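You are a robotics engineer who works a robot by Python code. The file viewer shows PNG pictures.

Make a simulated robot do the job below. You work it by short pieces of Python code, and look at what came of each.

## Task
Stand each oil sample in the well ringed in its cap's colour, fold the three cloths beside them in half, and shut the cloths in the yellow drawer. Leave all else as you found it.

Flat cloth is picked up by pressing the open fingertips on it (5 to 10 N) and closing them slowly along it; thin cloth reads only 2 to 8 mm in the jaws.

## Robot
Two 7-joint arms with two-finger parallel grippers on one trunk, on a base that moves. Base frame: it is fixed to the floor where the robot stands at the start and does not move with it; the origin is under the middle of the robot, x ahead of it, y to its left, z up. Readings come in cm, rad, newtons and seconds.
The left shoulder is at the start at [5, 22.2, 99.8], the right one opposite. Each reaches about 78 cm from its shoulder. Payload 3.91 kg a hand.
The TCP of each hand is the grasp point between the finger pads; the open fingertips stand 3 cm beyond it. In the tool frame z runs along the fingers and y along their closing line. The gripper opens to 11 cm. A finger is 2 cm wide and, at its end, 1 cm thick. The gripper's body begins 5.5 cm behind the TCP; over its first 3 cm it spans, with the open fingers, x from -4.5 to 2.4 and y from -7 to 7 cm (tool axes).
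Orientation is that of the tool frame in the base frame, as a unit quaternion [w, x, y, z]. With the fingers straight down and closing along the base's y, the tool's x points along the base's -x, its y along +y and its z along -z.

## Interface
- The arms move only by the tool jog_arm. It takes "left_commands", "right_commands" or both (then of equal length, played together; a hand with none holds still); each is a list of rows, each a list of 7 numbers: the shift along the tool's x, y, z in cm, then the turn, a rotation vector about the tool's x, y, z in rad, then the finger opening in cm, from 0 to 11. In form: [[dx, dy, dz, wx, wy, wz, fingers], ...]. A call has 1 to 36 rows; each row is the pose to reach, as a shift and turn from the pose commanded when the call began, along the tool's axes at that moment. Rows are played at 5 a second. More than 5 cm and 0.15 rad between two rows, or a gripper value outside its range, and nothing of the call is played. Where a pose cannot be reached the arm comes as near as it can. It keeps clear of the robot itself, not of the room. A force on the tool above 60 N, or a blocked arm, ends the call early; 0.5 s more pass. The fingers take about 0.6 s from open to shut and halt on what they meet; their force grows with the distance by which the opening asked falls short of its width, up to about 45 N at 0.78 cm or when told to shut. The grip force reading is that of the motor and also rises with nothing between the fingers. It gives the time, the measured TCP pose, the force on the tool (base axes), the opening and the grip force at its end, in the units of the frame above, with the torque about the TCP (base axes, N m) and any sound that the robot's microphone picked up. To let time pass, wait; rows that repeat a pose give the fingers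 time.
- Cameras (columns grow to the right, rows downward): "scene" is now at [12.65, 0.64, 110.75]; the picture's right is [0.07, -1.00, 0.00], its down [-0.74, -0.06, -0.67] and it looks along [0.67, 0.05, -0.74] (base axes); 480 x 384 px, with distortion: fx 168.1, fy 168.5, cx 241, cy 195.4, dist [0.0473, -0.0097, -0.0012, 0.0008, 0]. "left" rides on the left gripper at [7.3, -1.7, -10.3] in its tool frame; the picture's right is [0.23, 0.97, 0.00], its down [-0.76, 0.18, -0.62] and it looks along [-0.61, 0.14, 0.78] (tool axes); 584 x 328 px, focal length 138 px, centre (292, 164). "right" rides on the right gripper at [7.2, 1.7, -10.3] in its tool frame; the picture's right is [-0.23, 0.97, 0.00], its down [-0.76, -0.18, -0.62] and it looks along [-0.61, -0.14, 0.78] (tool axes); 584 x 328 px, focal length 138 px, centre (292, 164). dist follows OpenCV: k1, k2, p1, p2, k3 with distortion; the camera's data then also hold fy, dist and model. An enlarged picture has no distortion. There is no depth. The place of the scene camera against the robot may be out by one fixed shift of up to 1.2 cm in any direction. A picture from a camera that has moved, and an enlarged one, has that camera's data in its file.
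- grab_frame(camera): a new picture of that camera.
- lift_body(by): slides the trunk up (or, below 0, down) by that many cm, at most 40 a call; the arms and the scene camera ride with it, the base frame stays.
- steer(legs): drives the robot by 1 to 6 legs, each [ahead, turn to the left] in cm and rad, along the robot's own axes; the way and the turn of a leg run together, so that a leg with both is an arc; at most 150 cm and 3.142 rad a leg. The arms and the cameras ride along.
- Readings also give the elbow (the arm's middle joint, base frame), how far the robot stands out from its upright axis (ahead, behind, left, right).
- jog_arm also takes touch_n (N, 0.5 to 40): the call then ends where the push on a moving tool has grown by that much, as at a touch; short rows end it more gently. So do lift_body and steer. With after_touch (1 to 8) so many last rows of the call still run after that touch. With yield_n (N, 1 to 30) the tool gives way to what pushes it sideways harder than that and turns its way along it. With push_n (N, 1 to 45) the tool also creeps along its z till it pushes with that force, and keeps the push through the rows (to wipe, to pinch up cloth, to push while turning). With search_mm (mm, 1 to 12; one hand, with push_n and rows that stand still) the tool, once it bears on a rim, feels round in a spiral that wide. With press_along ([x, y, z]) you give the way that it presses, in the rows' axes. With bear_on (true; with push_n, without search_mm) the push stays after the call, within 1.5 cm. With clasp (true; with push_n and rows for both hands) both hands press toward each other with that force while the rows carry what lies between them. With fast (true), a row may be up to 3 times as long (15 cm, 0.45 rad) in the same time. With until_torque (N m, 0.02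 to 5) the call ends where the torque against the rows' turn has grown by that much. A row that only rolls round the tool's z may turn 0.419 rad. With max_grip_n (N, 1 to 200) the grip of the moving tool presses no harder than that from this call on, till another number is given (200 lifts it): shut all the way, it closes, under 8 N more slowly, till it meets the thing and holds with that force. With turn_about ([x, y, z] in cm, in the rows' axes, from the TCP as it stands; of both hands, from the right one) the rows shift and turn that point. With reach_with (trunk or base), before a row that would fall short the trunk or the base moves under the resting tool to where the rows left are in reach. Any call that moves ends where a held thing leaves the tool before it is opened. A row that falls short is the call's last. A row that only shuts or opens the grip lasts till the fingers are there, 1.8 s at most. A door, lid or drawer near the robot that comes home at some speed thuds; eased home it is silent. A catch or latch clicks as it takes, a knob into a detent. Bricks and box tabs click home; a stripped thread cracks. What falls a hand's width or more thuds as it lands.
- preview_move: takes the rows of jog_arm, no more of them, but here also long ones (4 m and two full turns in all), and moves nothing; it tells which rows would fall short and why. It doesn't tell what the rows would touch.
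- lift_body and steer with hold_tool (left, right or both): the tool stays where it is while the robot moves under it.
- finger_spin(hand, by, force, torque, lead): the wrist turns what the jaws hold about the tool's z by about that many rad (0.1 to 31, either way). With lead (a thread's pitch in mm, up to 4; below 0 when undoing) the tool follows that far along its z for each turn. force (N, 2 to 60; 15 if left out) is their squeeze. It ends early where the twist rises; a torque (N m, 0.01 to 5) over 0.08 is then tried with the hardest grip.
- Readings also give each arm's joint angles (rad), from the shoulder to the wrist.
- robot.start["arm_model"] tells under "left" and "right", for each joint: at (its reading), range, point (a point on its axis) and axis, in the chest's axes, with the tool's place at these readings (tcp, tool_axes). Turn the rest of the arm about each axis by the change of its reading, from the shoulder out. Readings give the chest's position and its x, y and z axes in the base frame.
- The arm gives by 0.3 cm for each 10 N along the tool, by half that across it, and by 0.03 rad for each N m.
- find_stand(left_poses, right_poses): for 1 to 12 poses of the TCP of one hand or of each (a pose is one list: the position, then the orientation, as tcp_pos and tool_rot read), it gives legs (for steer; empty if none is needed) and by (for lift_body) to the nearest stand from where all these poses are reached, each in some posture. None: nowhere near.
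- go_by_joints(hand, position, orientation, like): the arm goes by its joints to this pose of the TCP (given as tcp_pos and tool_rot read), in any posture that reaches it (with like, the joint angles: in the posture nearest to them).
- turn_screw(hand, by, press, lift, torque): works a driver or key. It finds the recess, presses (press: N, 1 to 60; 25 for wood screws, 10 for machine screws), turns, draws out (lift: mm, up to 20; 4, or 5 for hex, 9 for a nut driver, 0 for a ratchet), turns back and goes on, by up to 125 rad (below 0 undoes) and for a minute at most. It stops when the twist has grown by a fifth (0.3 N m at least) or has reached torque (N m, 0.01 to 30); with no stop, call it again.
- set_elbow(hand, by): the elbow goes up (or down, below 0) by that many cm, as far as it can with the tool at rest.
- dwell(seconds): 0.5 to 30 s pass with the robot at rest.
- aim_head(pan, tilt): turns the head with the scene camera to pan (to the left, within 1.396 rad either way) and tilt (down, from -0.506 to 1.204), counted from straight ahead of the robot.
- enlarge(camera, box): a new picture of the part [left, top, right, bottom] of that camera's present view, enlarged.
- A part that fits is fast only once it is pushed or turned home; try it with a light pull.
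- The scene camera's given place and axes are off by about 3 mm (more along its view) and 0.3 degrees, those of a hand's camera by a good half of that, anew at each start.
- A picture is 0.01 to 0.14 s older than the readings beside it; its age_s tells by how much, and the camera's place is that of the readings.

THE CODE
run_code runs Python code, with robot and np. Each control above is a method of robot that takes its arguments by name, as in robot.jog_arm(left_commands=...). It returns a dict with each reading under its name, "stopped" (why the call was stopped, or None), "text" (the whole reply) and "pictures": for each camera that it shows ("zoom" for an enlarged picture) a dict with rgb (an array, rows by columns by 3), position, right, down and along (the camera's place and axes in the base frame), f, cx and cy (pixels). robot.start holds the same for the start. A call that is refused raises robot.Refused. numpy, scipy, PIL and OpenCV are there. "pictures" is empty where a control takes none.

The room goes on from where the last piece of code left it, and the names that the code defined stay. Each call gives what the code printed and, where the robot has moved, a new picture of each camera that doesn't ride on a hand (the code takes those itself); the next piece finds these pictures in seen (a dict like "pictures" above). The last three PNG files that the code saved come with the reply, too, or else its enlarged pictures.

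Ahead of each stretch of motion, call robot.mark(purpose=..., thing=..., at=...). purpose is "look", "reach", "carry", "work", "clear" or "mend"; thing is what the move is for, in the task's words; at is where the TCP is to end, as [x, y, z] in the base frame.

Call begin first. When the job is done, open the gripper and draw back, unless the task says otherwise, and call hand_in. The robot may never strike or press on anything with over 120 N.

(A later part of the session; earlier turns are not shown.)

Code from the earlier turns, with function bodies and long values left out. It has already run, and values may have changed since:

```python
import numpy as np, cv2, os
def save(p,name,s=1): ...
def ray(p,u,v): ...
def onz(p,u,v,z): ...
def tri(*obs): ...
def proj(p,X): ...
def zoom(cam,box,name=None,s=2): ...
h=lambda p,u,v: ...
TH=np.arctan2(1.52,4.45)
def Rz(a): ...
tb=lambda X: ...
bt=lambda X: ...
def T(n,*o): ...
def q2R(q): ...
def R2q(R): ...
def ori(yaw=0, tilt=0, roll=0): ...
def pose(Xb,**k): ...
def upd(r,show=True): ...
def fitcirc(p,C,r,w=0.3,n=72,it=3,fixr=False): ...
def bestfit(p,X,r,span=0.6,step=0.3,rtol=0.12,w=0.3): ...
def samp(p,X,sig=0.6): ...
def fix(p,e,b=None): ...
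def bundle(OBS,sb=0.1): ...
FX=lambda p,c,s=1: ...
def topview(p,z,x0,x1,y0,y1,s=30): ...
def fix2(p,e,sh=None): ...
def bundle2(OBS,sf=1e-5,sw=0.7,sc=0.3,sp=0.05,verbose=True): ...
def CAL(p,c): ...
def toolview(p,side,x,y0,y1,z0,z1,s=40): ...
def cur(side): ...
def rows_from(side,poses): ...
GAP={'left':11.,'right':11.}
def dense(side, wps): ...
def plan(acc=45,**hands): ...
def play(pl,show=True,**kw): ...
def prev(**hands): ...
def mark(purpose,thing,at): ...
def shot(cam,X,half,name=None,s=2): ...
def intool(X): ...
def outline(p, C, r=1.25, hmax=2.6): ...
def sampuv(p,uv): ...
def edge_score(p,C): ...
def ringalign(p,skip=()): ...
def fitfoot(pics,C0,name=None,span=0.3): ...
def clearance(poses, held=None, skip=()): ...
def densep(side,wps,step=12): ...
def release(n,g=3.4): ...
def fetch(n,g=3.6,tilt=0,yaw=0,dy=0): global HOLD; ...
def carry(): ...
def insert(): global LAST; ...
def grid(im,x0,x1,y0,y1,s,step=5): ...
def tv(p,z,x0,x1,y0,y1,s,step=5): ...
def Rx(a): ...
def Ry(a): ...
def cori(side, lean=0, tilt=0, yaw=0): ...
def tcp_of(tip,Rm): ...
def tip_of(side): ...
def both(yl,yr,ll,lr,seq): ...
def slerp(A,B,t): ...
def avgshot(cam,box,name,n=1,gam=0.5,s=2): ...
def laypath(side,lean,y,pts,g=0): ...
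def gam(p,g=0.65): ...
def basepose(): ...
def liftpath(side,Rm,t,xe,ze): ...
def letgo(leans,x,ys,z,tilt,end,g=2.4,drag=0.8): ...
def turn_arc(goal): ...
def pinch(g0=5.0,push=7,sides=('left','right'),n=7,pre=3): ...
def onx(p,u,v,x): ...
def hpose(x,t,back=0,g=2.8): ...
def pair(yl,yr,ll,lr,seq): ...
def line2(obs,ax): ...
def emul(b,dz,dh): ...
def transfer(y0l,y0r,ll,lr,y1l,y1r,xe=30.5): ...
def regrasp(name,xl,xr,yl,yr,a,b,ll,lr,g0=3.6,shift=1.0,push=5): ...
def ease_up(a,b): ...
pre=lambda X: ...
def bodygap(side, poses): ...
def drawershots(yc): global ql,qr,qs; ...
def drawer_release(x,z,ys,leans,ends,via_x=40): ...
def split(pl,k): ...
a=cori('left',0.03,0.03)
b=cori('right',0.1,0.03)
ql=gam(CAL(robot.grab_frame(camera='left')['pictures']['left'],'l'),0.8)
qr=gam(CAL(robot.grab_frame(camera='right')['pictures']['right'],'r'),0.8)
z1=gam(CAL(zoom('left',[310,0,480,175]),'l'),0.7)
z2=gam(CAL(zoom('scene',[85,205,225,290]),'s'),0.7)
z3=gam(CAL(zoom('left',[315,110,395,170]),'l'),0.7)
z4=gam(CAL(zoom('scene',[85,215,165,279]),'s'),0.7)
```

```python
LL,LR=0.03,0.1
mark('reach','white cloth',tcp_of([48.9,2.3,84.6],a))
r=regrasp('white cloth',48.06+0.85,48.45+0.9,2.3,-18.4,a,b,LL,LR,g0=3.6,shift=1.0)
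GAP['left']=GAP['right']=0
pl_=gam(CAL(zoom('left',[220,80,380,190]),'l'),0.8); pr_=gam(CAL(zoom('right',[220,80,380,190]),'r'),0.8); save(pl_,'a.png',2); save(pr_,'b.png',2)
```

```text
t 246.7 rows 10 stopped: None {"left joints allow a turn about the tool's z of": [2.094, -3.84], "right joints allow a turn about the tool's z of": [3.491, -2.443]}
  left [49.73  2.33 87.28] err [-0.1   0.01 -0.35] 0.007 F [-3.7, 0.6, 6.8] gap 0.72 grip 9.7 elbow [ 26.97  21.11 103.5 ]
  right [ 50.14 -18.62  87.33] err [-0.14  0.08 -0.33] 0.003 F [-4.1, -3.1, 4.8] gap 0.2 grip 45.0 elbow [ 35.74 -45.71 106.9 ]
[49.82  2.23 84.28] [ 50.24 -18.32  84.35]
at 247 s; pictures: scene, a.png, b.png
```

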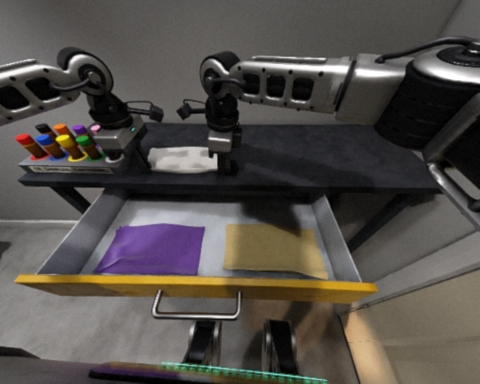

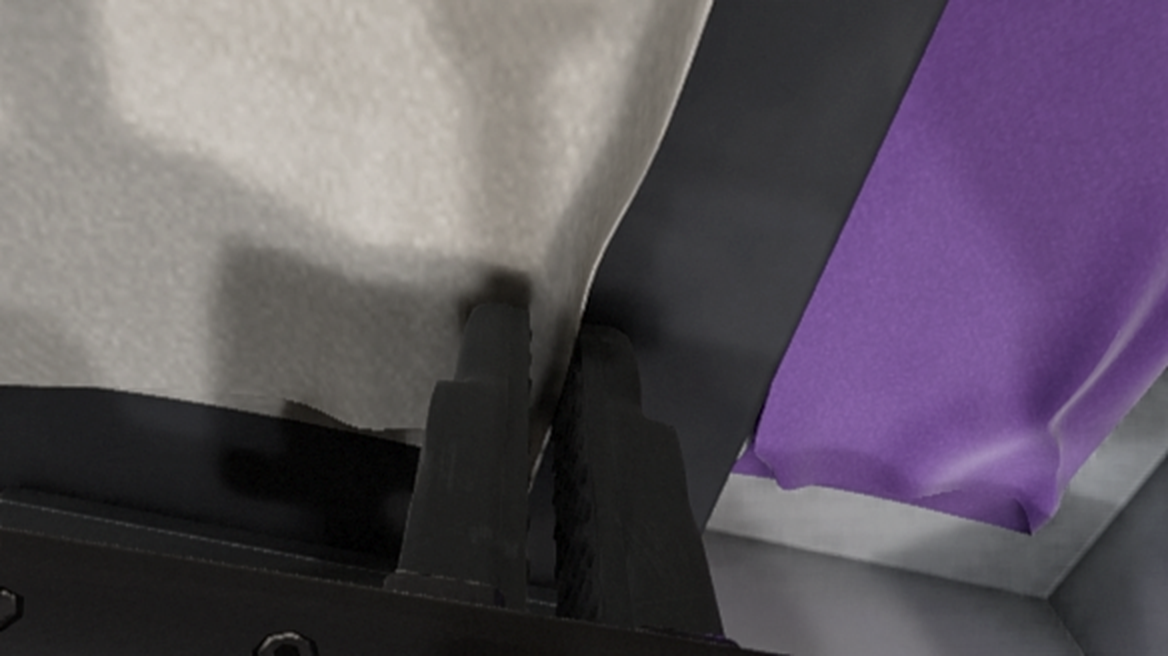

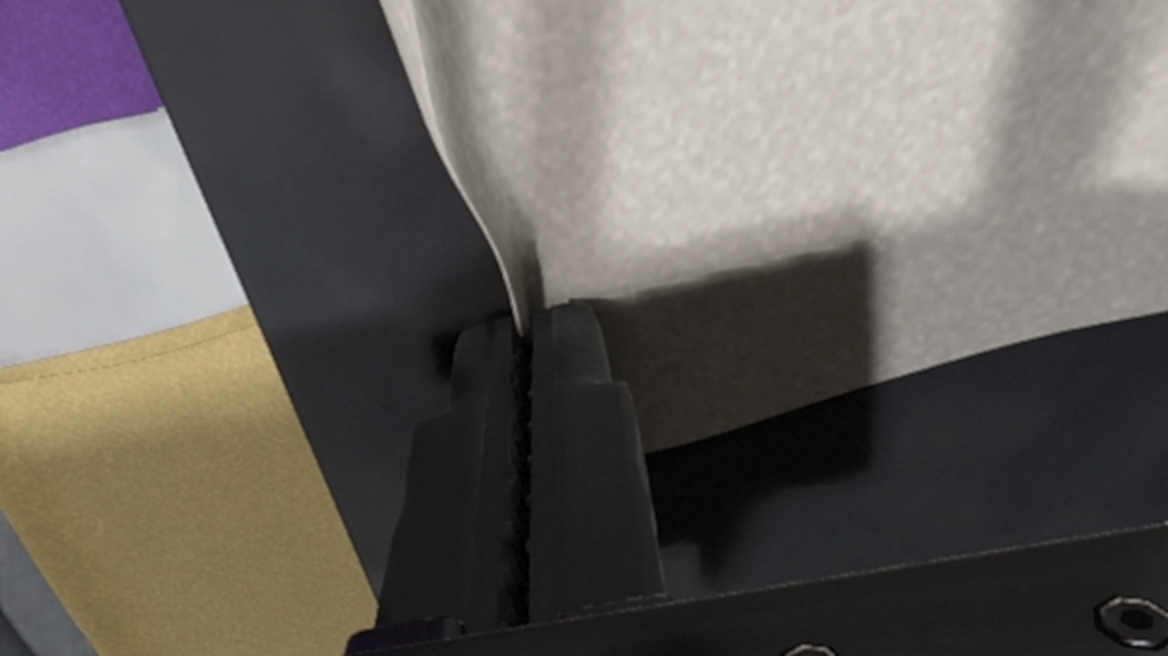

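```python
mark('carry','white cloth',tcp_of([30,-21.7,74.3],a))
pl={}
for s,Rm in(('left',a),('right',b)):
    p,_=cur(s); pl[s]=[(p+[-0.05,0,dz],Rm,0) for dz in (0.2,0.35,0.5)]
r=play(pl)
```

```text
t 247.8 rows 3 stopped: None {"left joints allow a turn about the tool's z of": [2.094, -3.84], "right joints allow a turn about the tool's z of": [3.491, -2.443]}
  left [49.98  2.32 87.87] err [ 0.3  -0.01  0.09] 0.008 F [1.1, 0.8, 6.1] gap 0.26 grip 44.9 elbow [ 27.04  20.99 103.7 ]
  right [ 50.28 -18.63  87.69] err [ 0.18 -0.01 -0.14] 0.009 F [-1.6, -1.2, 0.6] gap 0.2 grip 45.3 elbow [ 35.68 -45.58 107.  ]
at 248 s; pictures: scene
```

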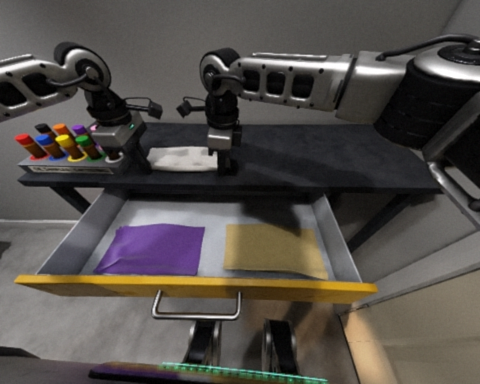

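```python
tl,tr=tip_of('left'),tip_of('right'); dy=tl[1]-tr[1]; print(tl,tr,dy)
YL=-21.8; YR=YL-dy-0.2
def carry(side,lean,y0,y1):
    Ra=cori(side,lean,0.03); R0=cori(side,lean,0.0); t0=tip_of(side); dz=0.6*np.sin(lean); Y=lambda f:y0+f*(y1-y0)
    return [(tcp_of([t0[0]-0.1,y0,87.5+dz],Ra),Ra,0,1,6),(tcp_of([48.5,y0,95.5+dz],Ra),Ra,0,2.5,11),(tcp_of([43.4,Y(0.02),98.5+dz],R0),R0,0,2.5,12),
            (tcp_of([42.6,Y(0.85),97.0+dz],R0),R0,0,4,17),(tcp_of([42.6,y1,92.0+dz],R0),R0,0,2,14),(tcp_of([42.6,y1,87.0+dz],R0),R0,0,0,11)]
pl=plan(left=carry('left',LL,tl[1],YL),right=carry('right',LR,tr[1],YR))
print(len(pl['left']),clearance(pl['left'])); r=prev(**pl); print(r['text'][:500])
for (p,Rm,g),(q,Rn,g2) in zip(pl['left'],pl['right']): print(np.round(p,1),np.round(q,1),np.round(np.linalg.norm(p-q),2))
```

```text
[50.09  2.22 84.87] [ 50.35 -18.34  84.71] 20.55667203641852
20 5.596614043408958
every row is in reach
every row is in reach
[50.   2.3 88.7] [ 50.2 -18.6  88.6] 20.95
[49.9  2.3 89.8] [ 50.2 -18.6  89.8] 20.95
[49.8  2.3 91. ] [ 50.  -18.6  91.1] 20.95
[49.4  2.3 93. ] [ 49.6 -18.6  93.1] 20.95
[49.   2.3 95.1] [ 49.2 -18.6  95.1] 20.95
[48.6  2.3 97.2] [ 48.6 -18.6  97.2] 20.95
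[47.4  2.2 98.9] [ 47.4 -18.7  99. ] 20.95
[ 45.5   2.  100.3] [ 45.5 -18.9 100.3] 20.95
[ 43.7   1.  101.2] [ 43.7 -19.9 101.3] 20.95
[ 43.2  -2.  101.2] [ 43.2 -22.9 101.3] 20.98
[ 43.1  -5.2 101. ] [ 43.1 -26.3 101. ] 21.01
[ 43.   -8.4 100.7] [ 43.  -29.5 100.8] 21.04
[ 42.9 -11.7 100.5] [ 42.9 -32.8 100.5] 21.06
[ 42.7 -14.9 100.2] [ 42.7 -36.  100.3] 21.09
[ 42.6 -17.8  99.3] [ 42.6 -39.   99.3] 21.12
[ 42.6 -19.9  97.6] [ 42.6 -41.   97.6] 21.13
[ 42.6 -21.3  95.3] [ 42.6 -42.4  95.4] 21.14
[ 42.6 -21.7  93.2] [ 42.6 -42.9  93.3] 21.15
[ 42.6 -21.7  91.1] [ 42.6 -42.9  91.1] 21.15
[ 42.6 -21.7  90. ] [ 42.6 -42.9  90. ] 21.15
at 248 s; pictures: scene
```

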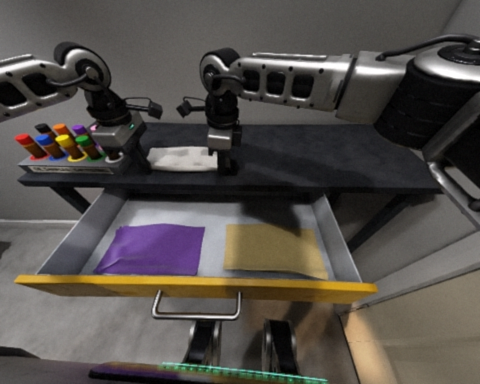

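```python
r=play(pl)
print(tip_of('left'),tip_of('right'))
ql=gam(CAL(robot.grab_frame(camera='left')['pictures']['left'],'l'),0.7); qr=gam(CAL(robot.grab_frame(camera='right')['pictures']['right'],'r'),0.7)
save(ql,'a.png',2); save(qr,'b.png',2)
zs=gam(CAL(zoom('scene',[200,140,380,290]),'s'),0.7); save(zs,'c.png',2)
```

```text
t 252.3 rows 20 stopped: None {"left joints allow a turn about the tool's z of": [2.793, -3.665], "right joints allow a turn about the tool's z of": [3.491, -2.443]}
  left [ 42.47 -21.71  89.62] err [-0.13 -0.   -0.4 ] 0.004 F [0.4, -0.5, 2.0] gap 0.21 grip 44.9 elbow [ 36.2    6.97 108.3 ]
  right [ 42.56 -42.86  89.82] err [-0.04 -0.   -0.22] 0.006 F [-3.5, 0.9, -1.2] gap 0.2 grip 45.3 elbow [ 26.09 -68.41 106.21]
[ 42.46 -21.8   86.62] [ 42.56 -42.54  86.84]
at 252 s; pictures: scene, a.png, b.png, c.png
```

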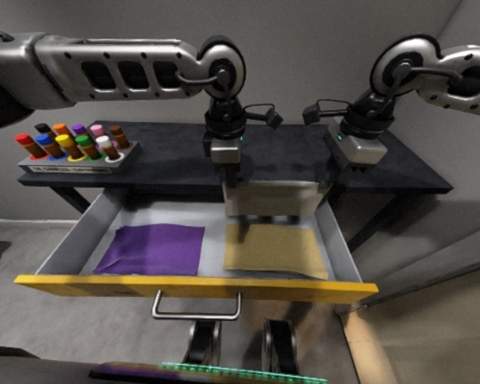

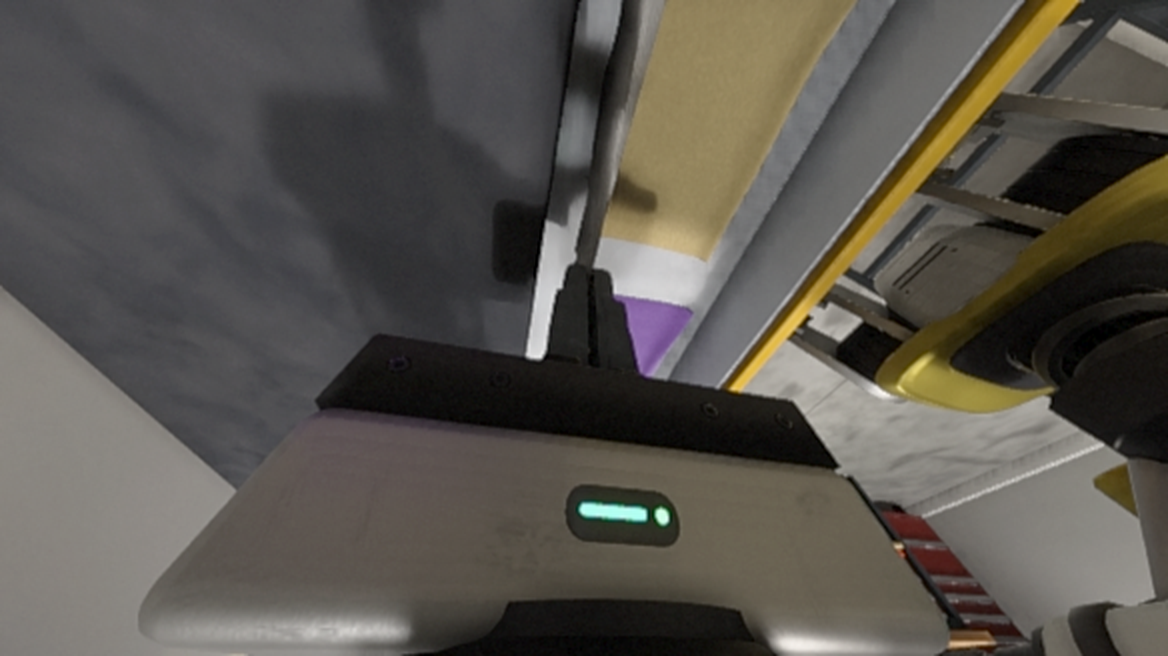

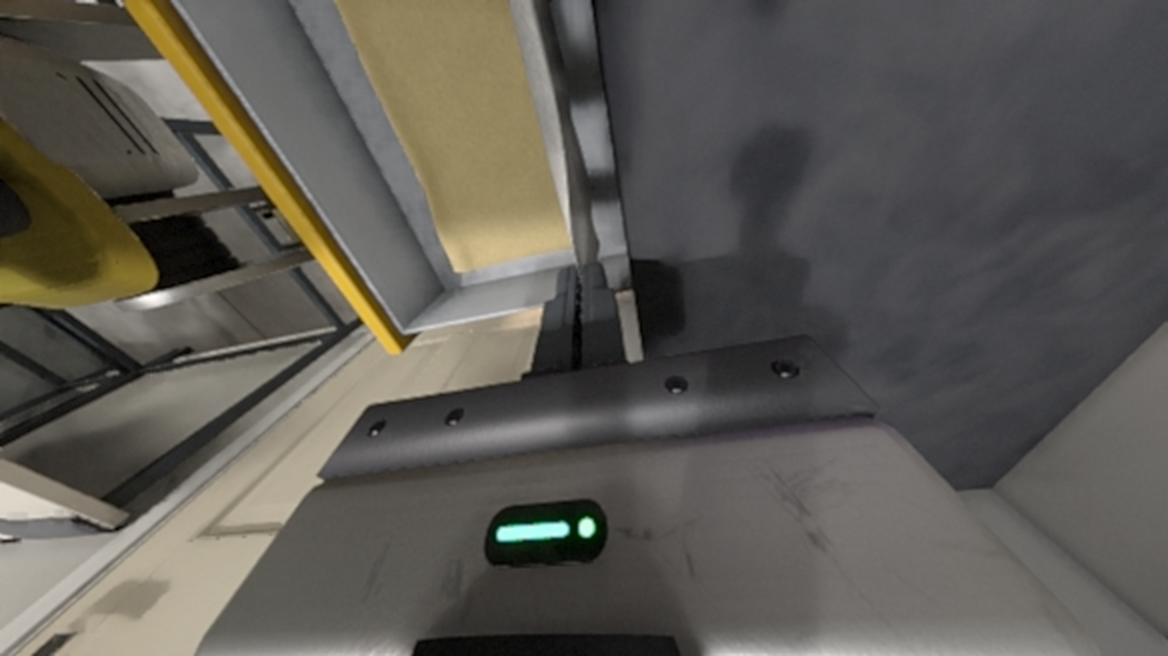

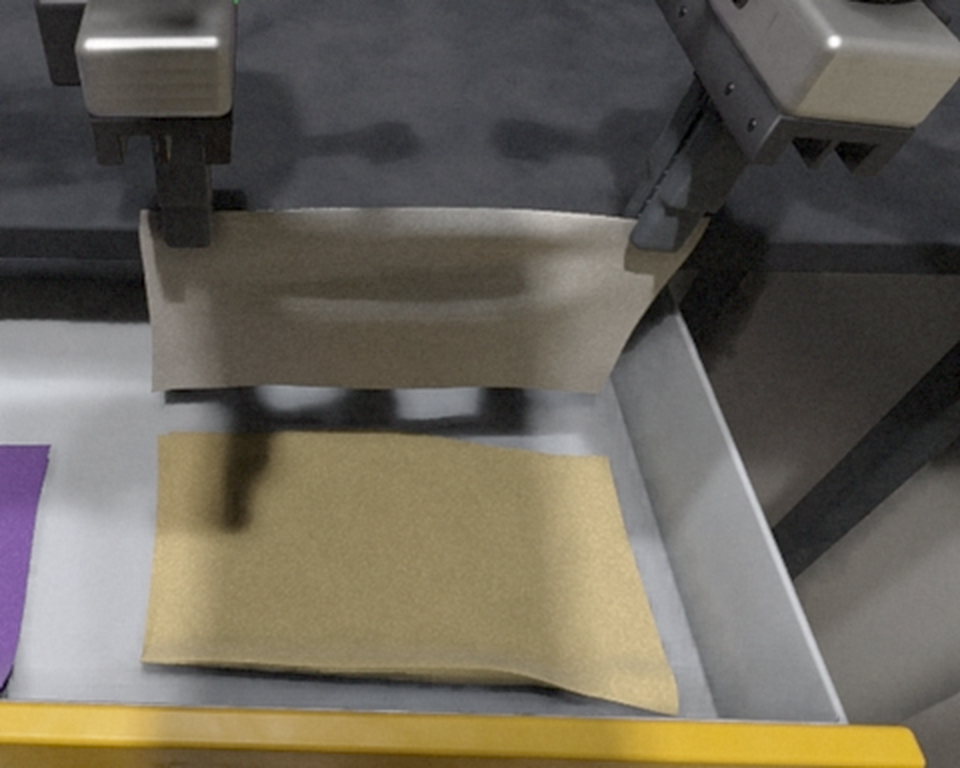

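```python
pts=[(40.5,83.6,0.02,1.5,8),(31.6,75.9,0.08,2,9),(29.9,74.3,0.08,0,6)]
pl=plan(left=laypath('left',LL,YL,pts),right=laypath('right',LR,YR,pts))
print(len(pl['left']),bodygap('left',pl['left']),bodygap('right',pl['right'])); r=prev(**pl); print(r['text'][:300])
assert r['text'].count('every row is in reach')>=2 or 'every row is in reach' in r['text']
r=play(pl)
print(tip_of('left'),tip_of('right'))
drawershots(-32)
```

```text
12 1.551735140215058 1.3880466595063723
every row is in reach
every row is in reach
t 255.3 rows 12 stopped: None {"left joints allow a turn about the tool's z of": [3.491, -2.793], "right joints allow a turn about the tool's z of": [3.142, -2.967]}
  left [ 29.64 -21.73  77.33] err [-0.02 -0.02  0.02] 0.004 F [-0.7, 0.8, 0.9] gap 0.21 grip 45.1 elbow [ 36.92   5.67 102.6 ]
  right [ 29.74 -42.81  77.35] err [0.08 0.05 0.01] 0.003 F [0.0, -0.6, -1.2] gap 0.2 grip 45.4 elbow [ 20.87 -72.22 100.9 ]
[ 29.87 -21.83  74.34] [ 29.98 -42.52  74.37]
at 255 s; pictures: scene, a.png, b.png, top.png
```

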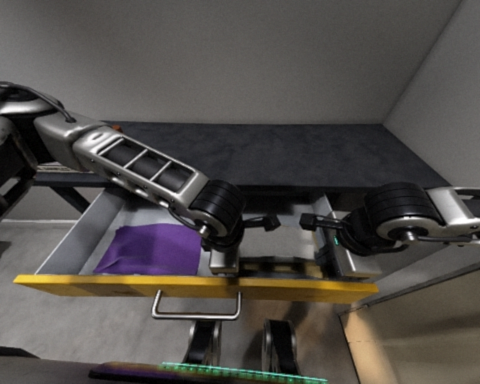

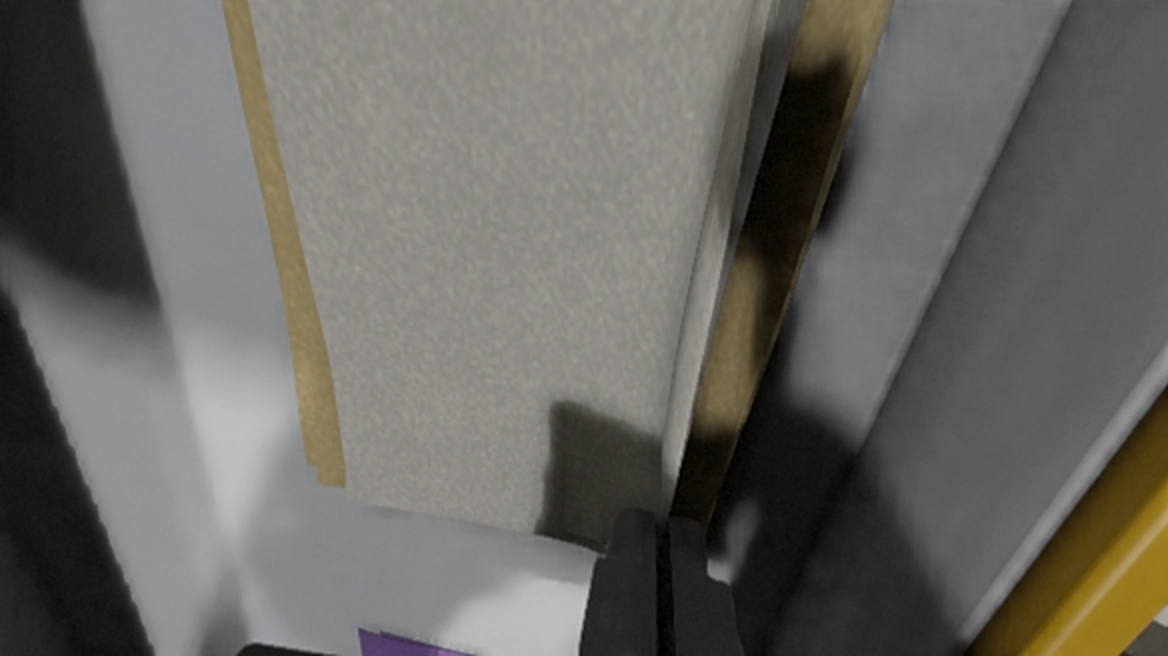

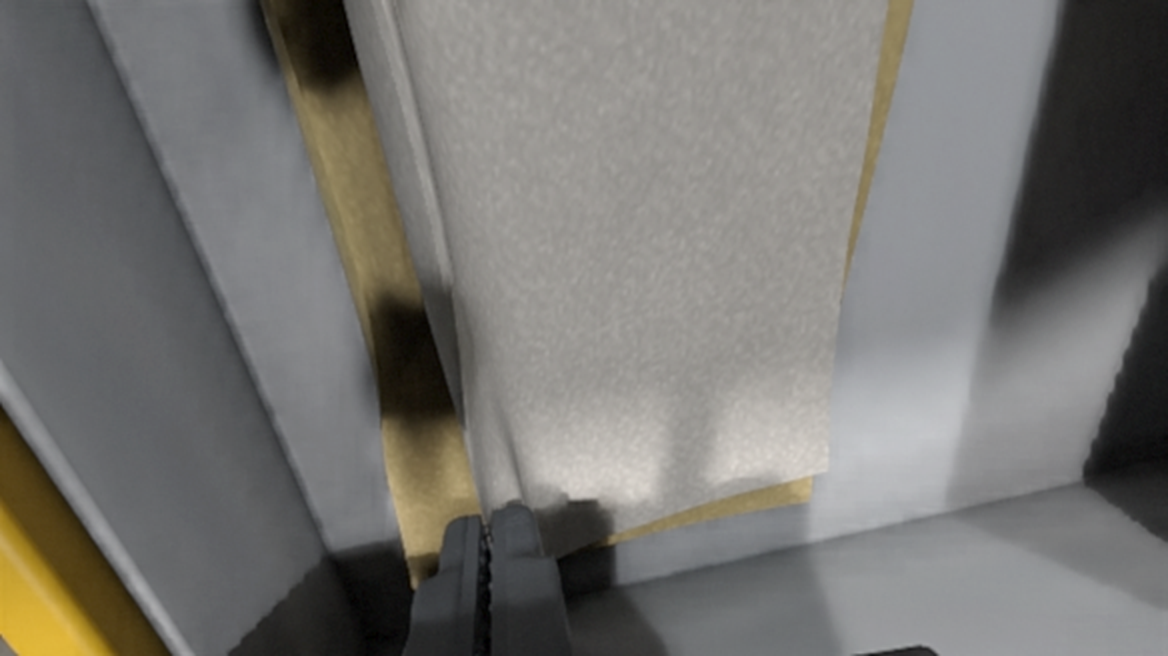

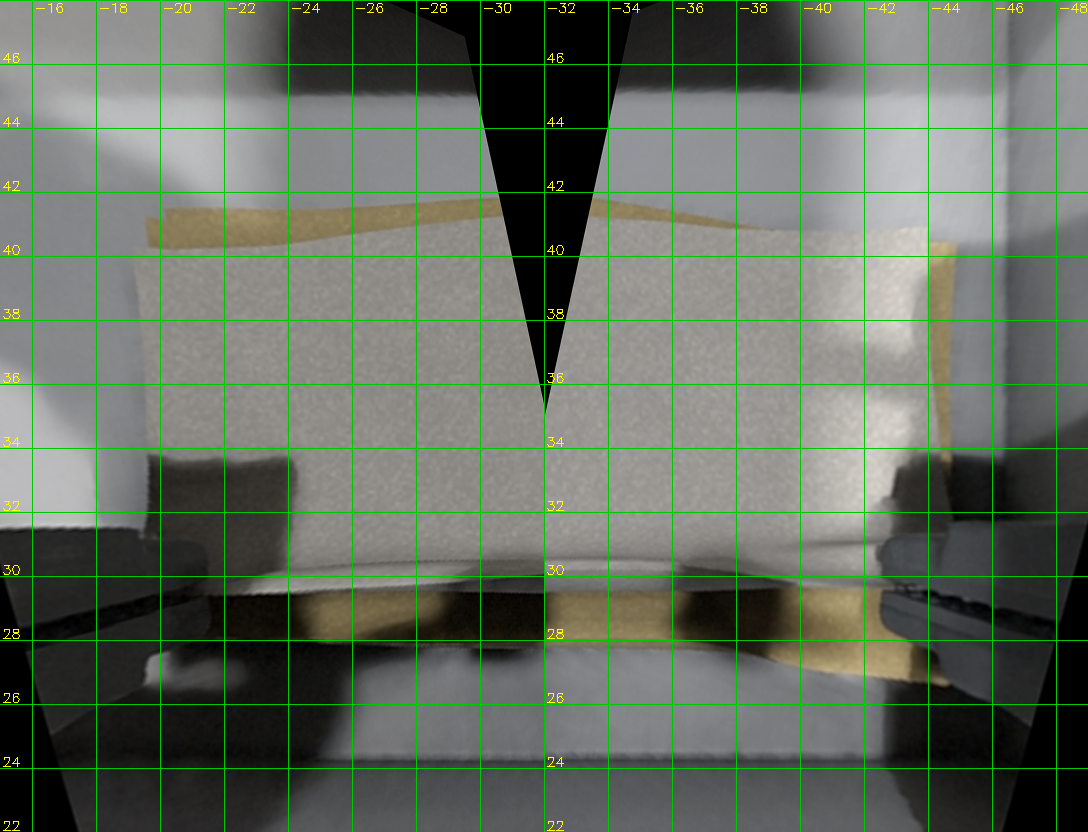

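```python
PY=-20.0; PZ=78.3
def rel(s,lean,y):
    z0=74.3+0.6*np.sin(lean); R1=cori(s,lean,0.075); R2=cori(s,lean,0.01)
    return [(tcp_of([29.7,y,z0+0.05],R1),R1,1.7,0,5),(tcp_of([28.0,y,z0+0.45],R2),R2,1.9,0.7,7)]
def build(t0,x0):
    R2=cori('left',LL,0.01); Rp=cori('left',LL,t0); Rm=cori('left',LL,t0/2)
    WL=rel('left',LL,YL)+[(tcp_of([28.4,YL,80.5],R2),R2,2.2,1.5,13),(tcp_of([26.5,YL+0.5,84.2],R2),R2,1.2,1.5,13),(tcp_of([x0,PY,83.6],Rp),Rp,0,1.5,11),(tcp_of([x0,PY,PZ],Rp),Rp,0,0,8)]
    Q2=cori('right',LR,0.01); Q3=cori('right',LR,0.05)
    WR=rel('right',LR,YR)+[(tcp_of([29.0,YR,80.5],Q2),Q2,2.4,1.5,13),(tcp_of([32,YR,86],Q2),Q2,3.2,1.5,13),(tcp_of([36.5,YR-0.3,92],Q3),Q3,4.5,1.5,13),(tcp_of([39,YR-0.5,95],Q3),Q3,5.0,0,10)]
    return plan(left=WL,right=WR)
for t0,x0 in((0.15,20.3),(0.05,20.3),(0.0,20.4)):
    pl=build(t0,x0); r=prev(**pl); print(t0,x0,len(pl['left']),bodygap('left',pl['left']),bodygap('right',pl['right']),r['text'][:700],'\n')
```

```text
left hand would fall short: row 11, 12, 13, 14, 15 (row 11: joint 4 at its end (1 is at the shoulder); short by 1.8 cm and 0.035 rad; the last pose is in reach with the trunk moved by 10.0 cm; with reach_with the robot looks for a place from which the rows are in reach)
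0.15 20.3 15 1.6142080978058289 1.4473925826114282 left hand would fall short: row 11, 12, 13, 14, 15 (row 11: joint 4 at its end (1 is at the shoulder); short by 1.8 cm and 0.035 rad; the last pose is in reach with the trunk moved by 10.0 cm; with reach_with the robot looks for a place from which the rows are in reach) 

left hand would fall short: row 11, 12, 13, 14, 15 (row 11: joint 4 at its end (1 is at the shoulder); short by 0.7 cm and 0.0 rad; the last pose is in reach with the trunk moved by 5.0 cm; with reach_with the robot looks for a place from which the rows are in reach)
0.05 20.3 15 1.6142080978058289 1.4473925826114282 left hand would fall short: row 11, 12, 13, 14, 15 (row 11: joint 4 at its end (1 is at the shoulder); short by 0.7 cm and 0.0 rad; the last pose is in reach with the trunk moved by 5.0 cm; with reach_with the robot looks for a place from which the rows are in reach) 

left hand would fall short: row 12, 13, 14, 15 (row 12: joint 4 at its end (1 is at the shoulder); short by 1.2 cm and 0.0 rad; the last pose is in reach with the trunk moved by 5.0 cm; with reach_with the robot looks for a place from which the rows are in reach)
0.0 20.4 15 1.6142080978058289 1.4473925826114282 left hand would fall short: row 12, 13, 14, 15 (row 12: joint 4 at its end (1 is at the shoulder); short by 1.2 cm and 0.0 rad; the last pose is in reach with the trunk moved by 5.0 cm; with reach_with the robot looks for a place from which the rows are in reach)
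at 255 s; pictures: scene
```

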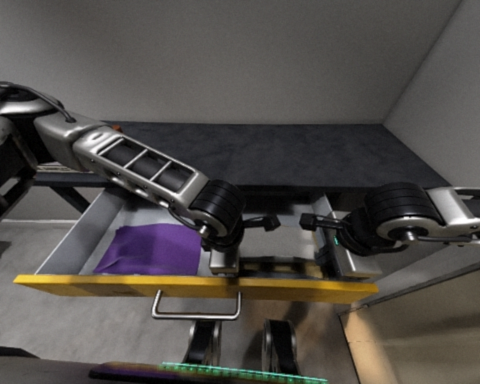

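```python
def pushpose(xf,t,y):
    # far edge of the shut fingertips touches the face at xf, at height PZ+0.3
    Rm=cori('left',LL,t); return tcp_of([xf-1.0*np.cos(t),y,PZ+0.3-1.0*np.sin(t)],Rm),Rm
for PY in (-22.5,-24,-27.5):
  for t0,x0 in((0.15,20.3),(0.05,20.3)):
    pl=build(t0,x0)
    import io,contextlib
    with contextlib.redirect_stdout(io.StringIO()):
        r=prev(**pl)
        ps=[pushpose(xf,t,PY)+(0,) for xf,t in zip(np.linspace(22.5,45.9,9),np.linspace(t0,0.7,9))]
        r2=prev(left=pl['left'][3::2]+[pl['left'][-1]]+ps)
    print(PY,t0,x0,len(pl['left']),r['text'][:200],'|',r2['text'][:200],'\n')
```

```text
-22.5 0.15 20.3 15 every row is in reach | every row is in reach 

-22.5 0.05 20.3 15 every row is in reach | every row is in reach 

-24 0.15 20.3 15 every row is in reach | every row is in reach 

-24 0.05 20.3 15 every row is in reach | every row is in reach 

-27.5 0.15 20.3 16 every row is in reach | every row is in reach 

-27.5 0.05 20.3 16 every row is in reach | every row is in reach
at 255 s; pictures: scene
```

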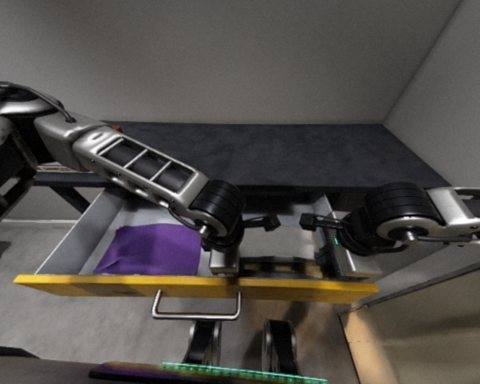

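```python
PY=-22.5; PZ=78.5
pl=build(0.1,20.3); r=prev(**pl); assert 'every row is in reach' in r['text'] and 'short' not in r['text']
n=len(pl['left']); k=next(i for i,(p,_,_) in enumerate(pl['left']) if p[2]>85.5)+1; print(n,k)
mark('clear','white cloth',pl['left'][-1][0])
r=play(pl)
print(tip_of('left'),tip_of('right'))
ql=gam(CAL(robot.grab_frame(camera='left')['pictures']['left'],'l'),0.7); qr=gam(CAL(robot.grab_frame(camera='right')['pictures']['right'],'r'),0.7)
save(ql,'a.png',2); save(qr,'b.png',2)
zs=gam(CAL(zoom('scene',[200,170,380,310]),'s'),0.7); save(zs,'c.png',2)
```

```text
every row is in reach
15 7
t 258.8 rows 15 stopped: None {"left joints allow a turn about the tool's z of": [1.396, -2.269], "right joints allow a turn about the tool's z of": [3.491, -2.618]}
  left [ 20.   -22.37  81.42] err [ 0.    0.04 -0.06] 0.006 F [-0.9, 0.8, 0.4] gap 0.0 grip 33.1 elbow [ 37.87  -1.73 106.5 ]
  right [ 38.8  -43.41  98.08] err [-0.05 -0.06  0.1 ] 0.003 F [0.0, -1.9, -0.4] gap 4.89 grip 0.1 elbow [ 24.12 -69.53 109.4 ]
[ 20.31 -22.44  78.44] [ 38.95 -43.11  95.1 ]
at 259 s; pictures: scene, a.png, b.png, c.png
```

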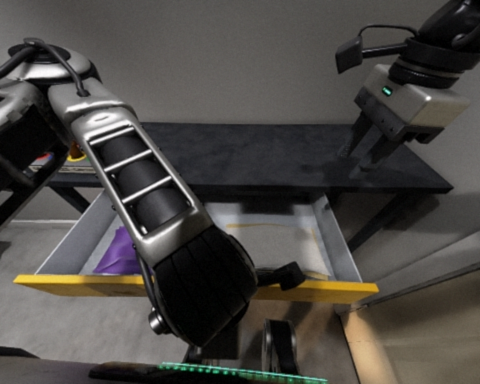

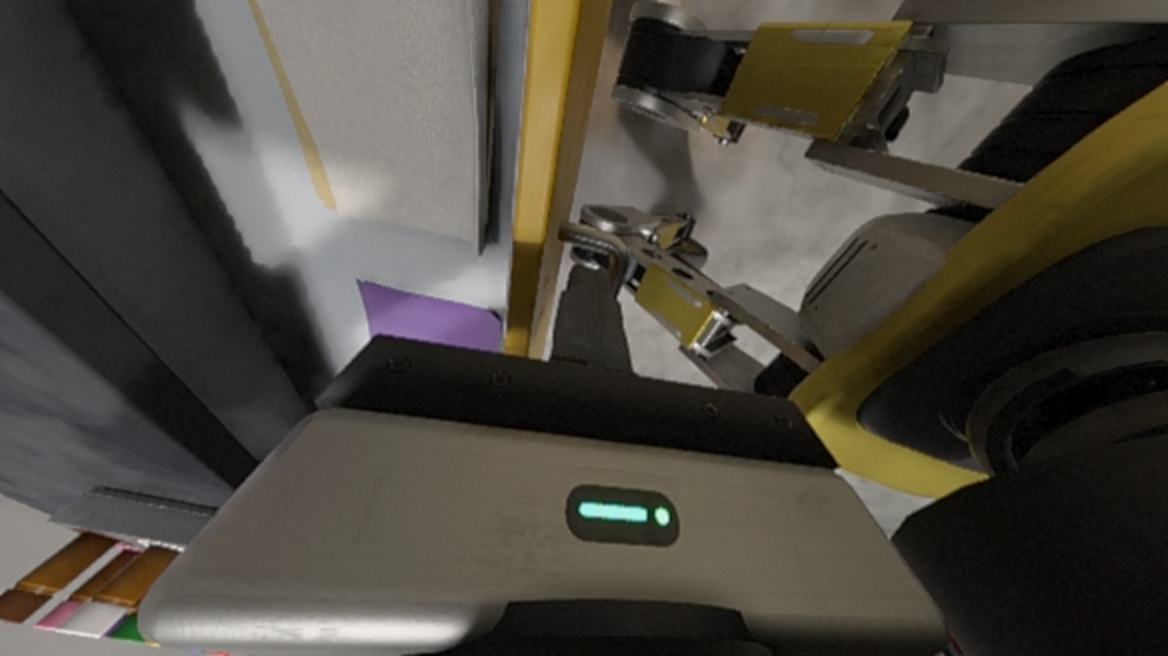

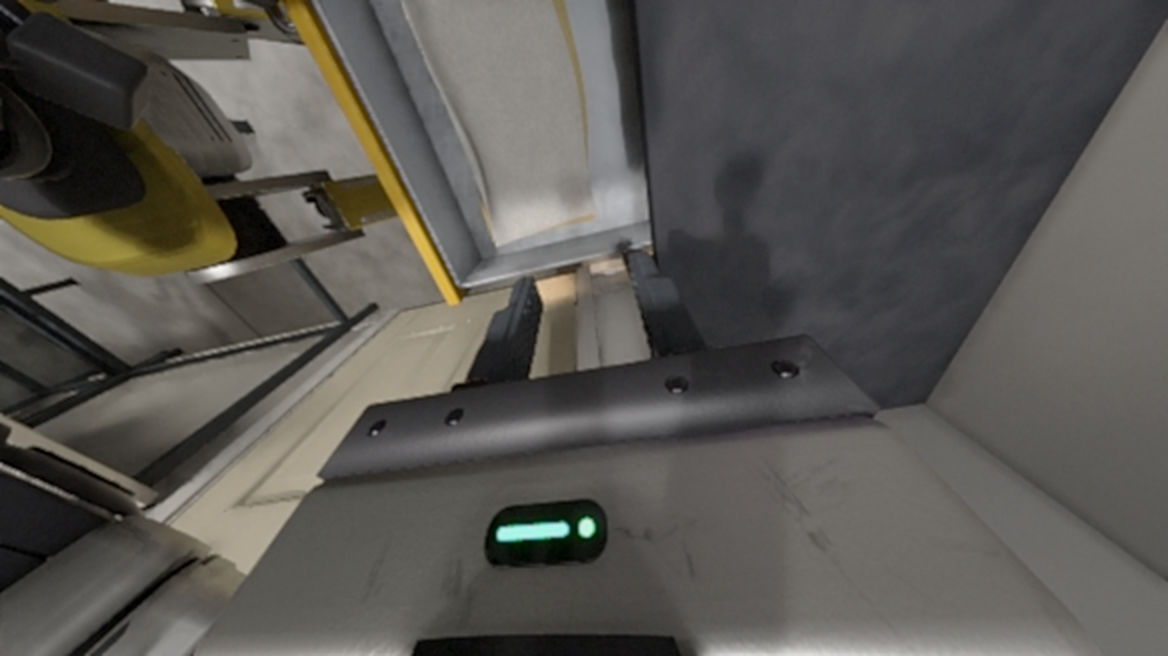

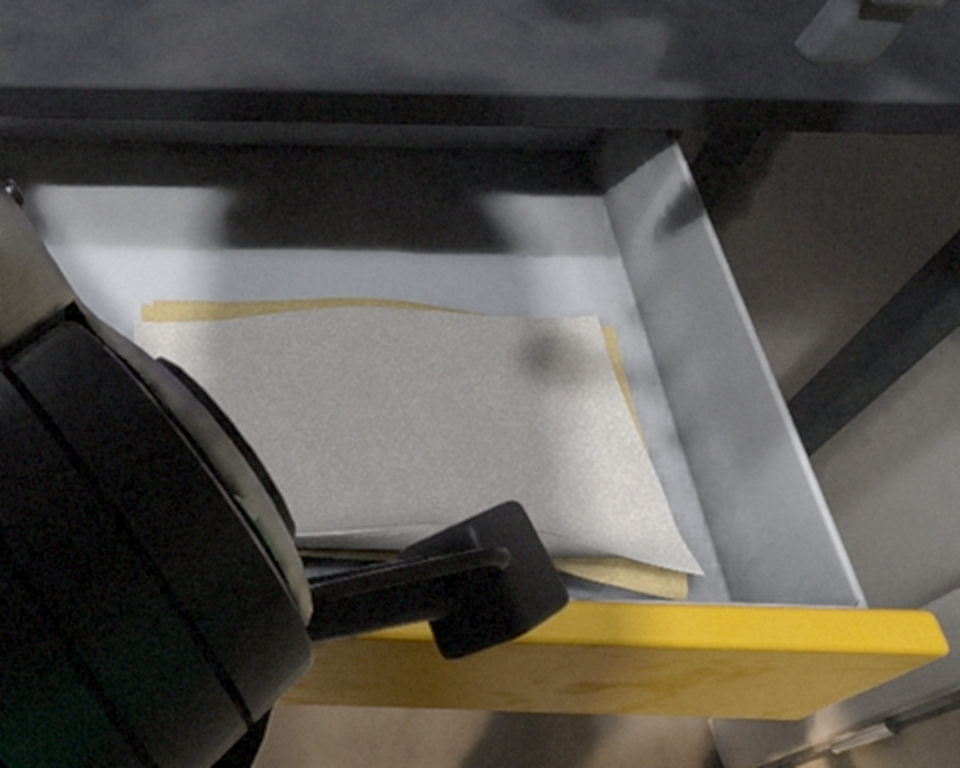

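```python
z1=gam(CAL(zoom('left',[100,0,300,175]),'l'),0.75); save(z1,'a.png',2)
z2=gam(CAL(zoom('right',[170,0,350,140]),'r'),0.75); save(z2,'b.png',2)
_=T('white near right corner',h(zs,703,574),(qr,497/2,247/2))
ps=[pushpose(xf,t,PY)+(0,1.0,9) for xf,t in ((22.5,0.12),(28,0.28),(36,0.55),(43.0,0.75))]
ps[-1]=ps[-1][:3]+(0,6)
ps[0]=ps[0][:3]+(0.3,3.5)
pl=plan(acc=25,left=ps); r=prev(**pl); print(len(pl['left']))
for p,Rm,g in pl['left']: print(np.round(p+3*(Rz(-TH)@Rm)[:,2],1),end=' ')
```

```text
white near right corner [ 40.48 -33.76  72.48] [0.03, 0.03] bench [ 27.39 -45.03  72.48]
every row is in reach
17
[ 20.9 -22.5  78.6] [ 21.6 -22.5  78.7] [ 22.9 -22.5  78.6] [ 24.7 -22.5  78.6] [ 26.5 -22.5  78.5] [ 28.1 -22.5  78.5] [ 29.6 -22.5  78.4] [ 31.1 -22.5  78.4] [ 32.6 -22.5  78.3] [ 34.2 -22.5  78.3] [ 35.5 -22.5  78.3] [ 36.7 -22.5  78.2] [ 37.9 -22.5  78.2] [ 39.1 -22.5  78.2] [ 40.3 -22.5  78.2] [ 41.5 -22.5  78.1] [ 42.3 -22.5  78.1]
at 259 s; pictures: scene, a.png, b.png
```

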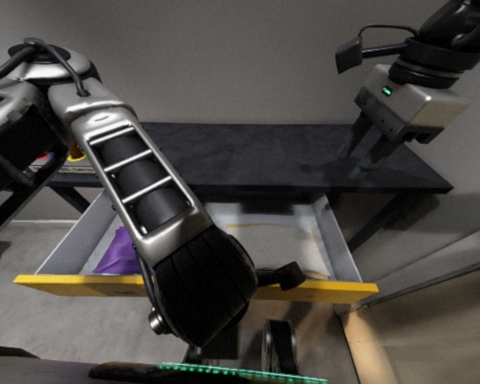

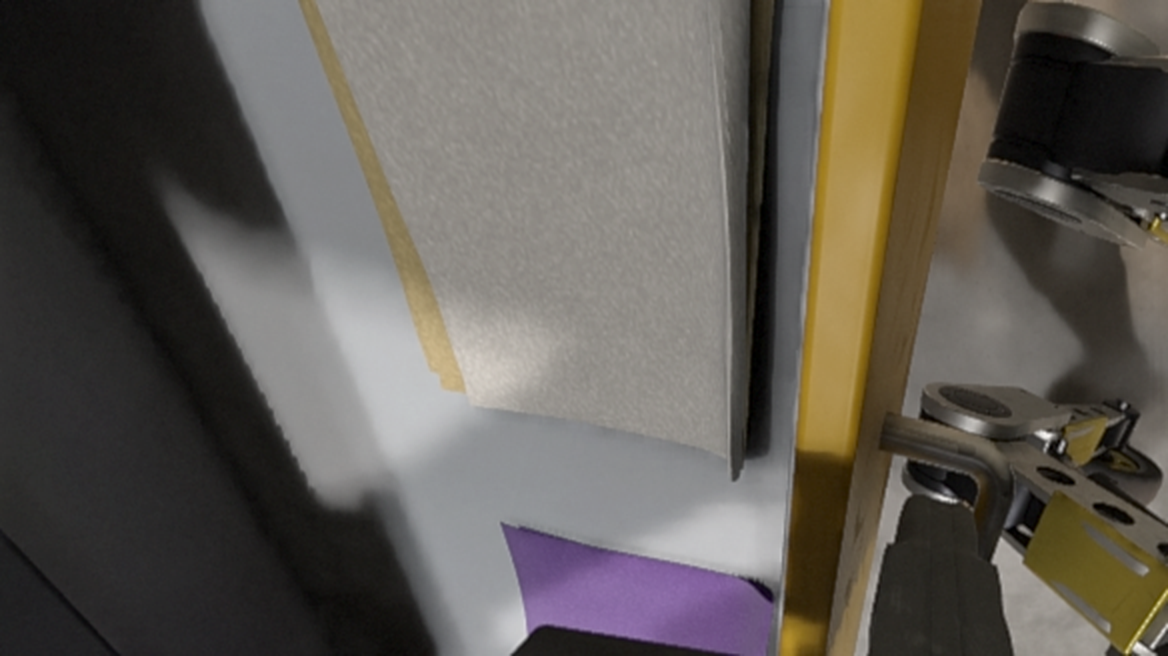

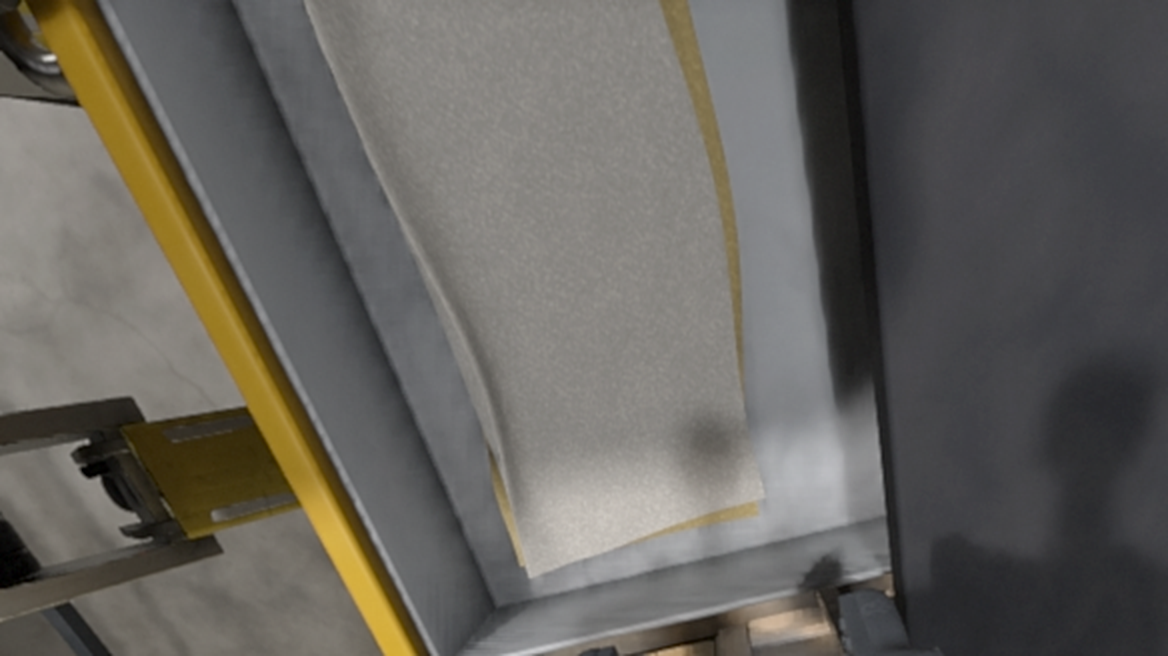

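```python
for z in (72,72.5,73,73.5,74,74.5): print(z,tb(onz(*h(z1,736,479),z)),tb(onz(*h(z1,724,452),z)),tb(onz(*h(z1,470,405),z)))
# ridge along its length: scene ray against the right camera's outline
for z in (72,72.5,73,73.5,74,74.5): print(z,'scene',tb(onz(*h(zs,400,527),z)),tb(onz(*h(zs,400,545),z)),'right',tb(onz(*h(z2,345,90),z)),tb(onz(*h(z2,385,190),z)),'left',tb(onz(*h(z1,712,40),z)))
z3=gam(CAL(zoom('left',[205,60,285,145]),'l'),0.6); save(z3,'a.png',2)
z4=gam(CAL(zoom('scene',[245,245,335,290]),'s'),0.6); save(z4,'b.png',2)
```

```text
72 [ 28.59 -19.19  72.  ] [ 29.09 -20.25  72.  ] [ 39.49 -19.49  72.  ]
72.5 [ 28.39 -19.45  72.5 ] [ 28.88 -20.47  72.5 ] [ 39.02 -19.74  72.5 ]
73 [ 28.19 -19.7   73.  ] [ 28.67 -20.7   73.  ] [ 38.55 -19.98  73.  ]
73.5 [ 28.   -19.95  73.5 ] [ 28.46 -20.93  73.5 ] [ 38.09 -20.23  73.5 ]
74 [ 27.8  -20.21  74.  ] [ 28.25 -21.15  74.  ] [ 37.62 -20.47  74.  ]
74.5 [ 27.6  -20.46  74.5 ] [ 28.04 -21.38  74.5 ] [ 37.15 -20.72  74.5 ]
72 scene [ 29.24 -32.21  72.  ] [ 28.45 -32.13  72.  ] right [ 27.61 -25.02  72.  ] [ 27.64 -28.15  72.  ] left [ 29.31 -32.    72.  ]
72.5 scene [ 29.06 -32.12  72.5 ] [ 28.27 -32.04  72.5 ] right [ 27.77 -25.19  72.5 ] [ 27.8  -28.27  72.5 ] left [ 29.1  -31.94  72.5 ]
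73 scene [ 28.88 -32.03  73.  ] [ 28.1  -31.95  73.  ] right [ 27.94 -25.35  73.  ] [ 27.97 -28.39  73.  ] left [ 28.88 -31.87  73.  ]
73.5 scene [ 28.7  -31.94  73.5 ] [ 27.93 -31.86  73.5 ] right [ 28.11 -25.52  73.5 ] [ 28.13 -28.52  73.5 ] left [ 28.67 -31.81  73.5 ]
74 scene [ 28.52 -31.85  74.  ] [ 27.76 -31.77  74.  ] right [ 28.27 -25.68  74.  ] [ 28.3  -28.64  74.  ] left [ 28.45 -31.75  74.  ]
74.5 scene [ 28.34 -31.76  74.5 ] [ 27.59 -31.69  74.5 ] right [ 28.44 -25.85  74.5 ] [ 28.46 -28.76  74.5 ] left [ 28.24 -31.68  74.5 ]
at 259 s; pictures: a.png, b.png
```

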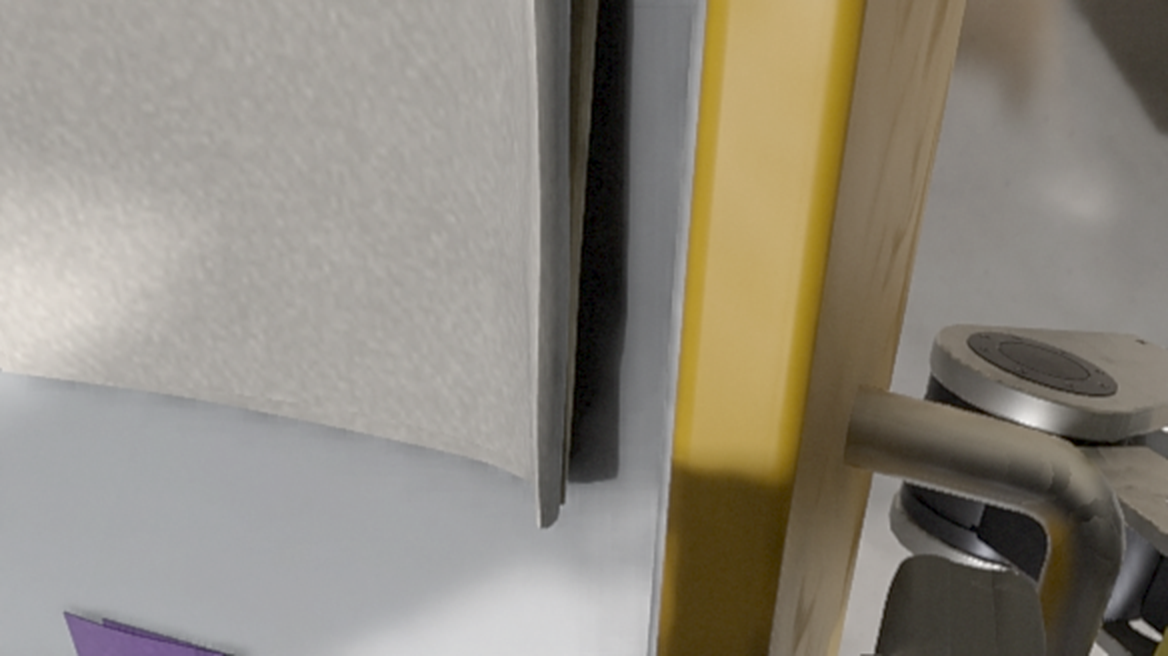

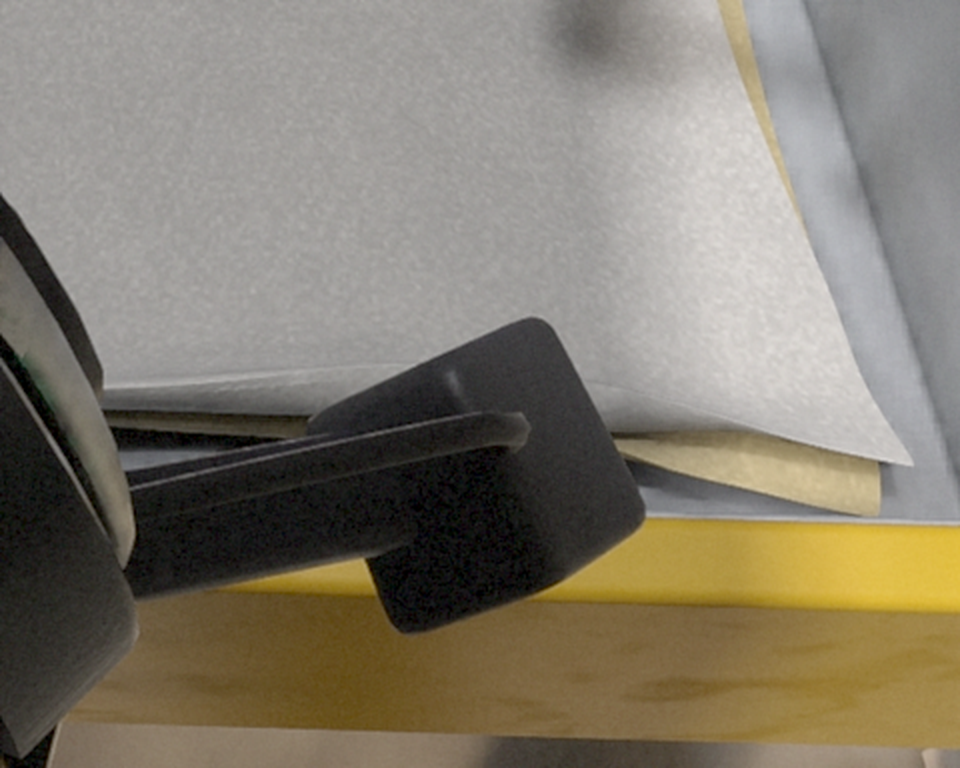

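```python
mark('work','yellow drawer',pushpose(45.9,0.8,PY)[0])
r=play(pl)
print(tip_of('left'))
ql=gam(CAL(robot.grab_frame(camera='left')['pictures']['left'],'l'),0.7); save(ql,'a.png',2)
```

```text
t 262.5 rows 17 stopped: None {"left joints allow a turn about the tool's z of": [2.443, -2.967]}
  left [ 39.63 -22.48  80.43] err [-0.59 -0.07  0.12] 0.012 F [-11.8, -2.3, 0.0] gap 0.0 grip 33.2 elbow [ 37.35   0.77 109.  ]
[ 41.65 -22.57  78.21]
at 263 s; pictures: scene, a.png
```

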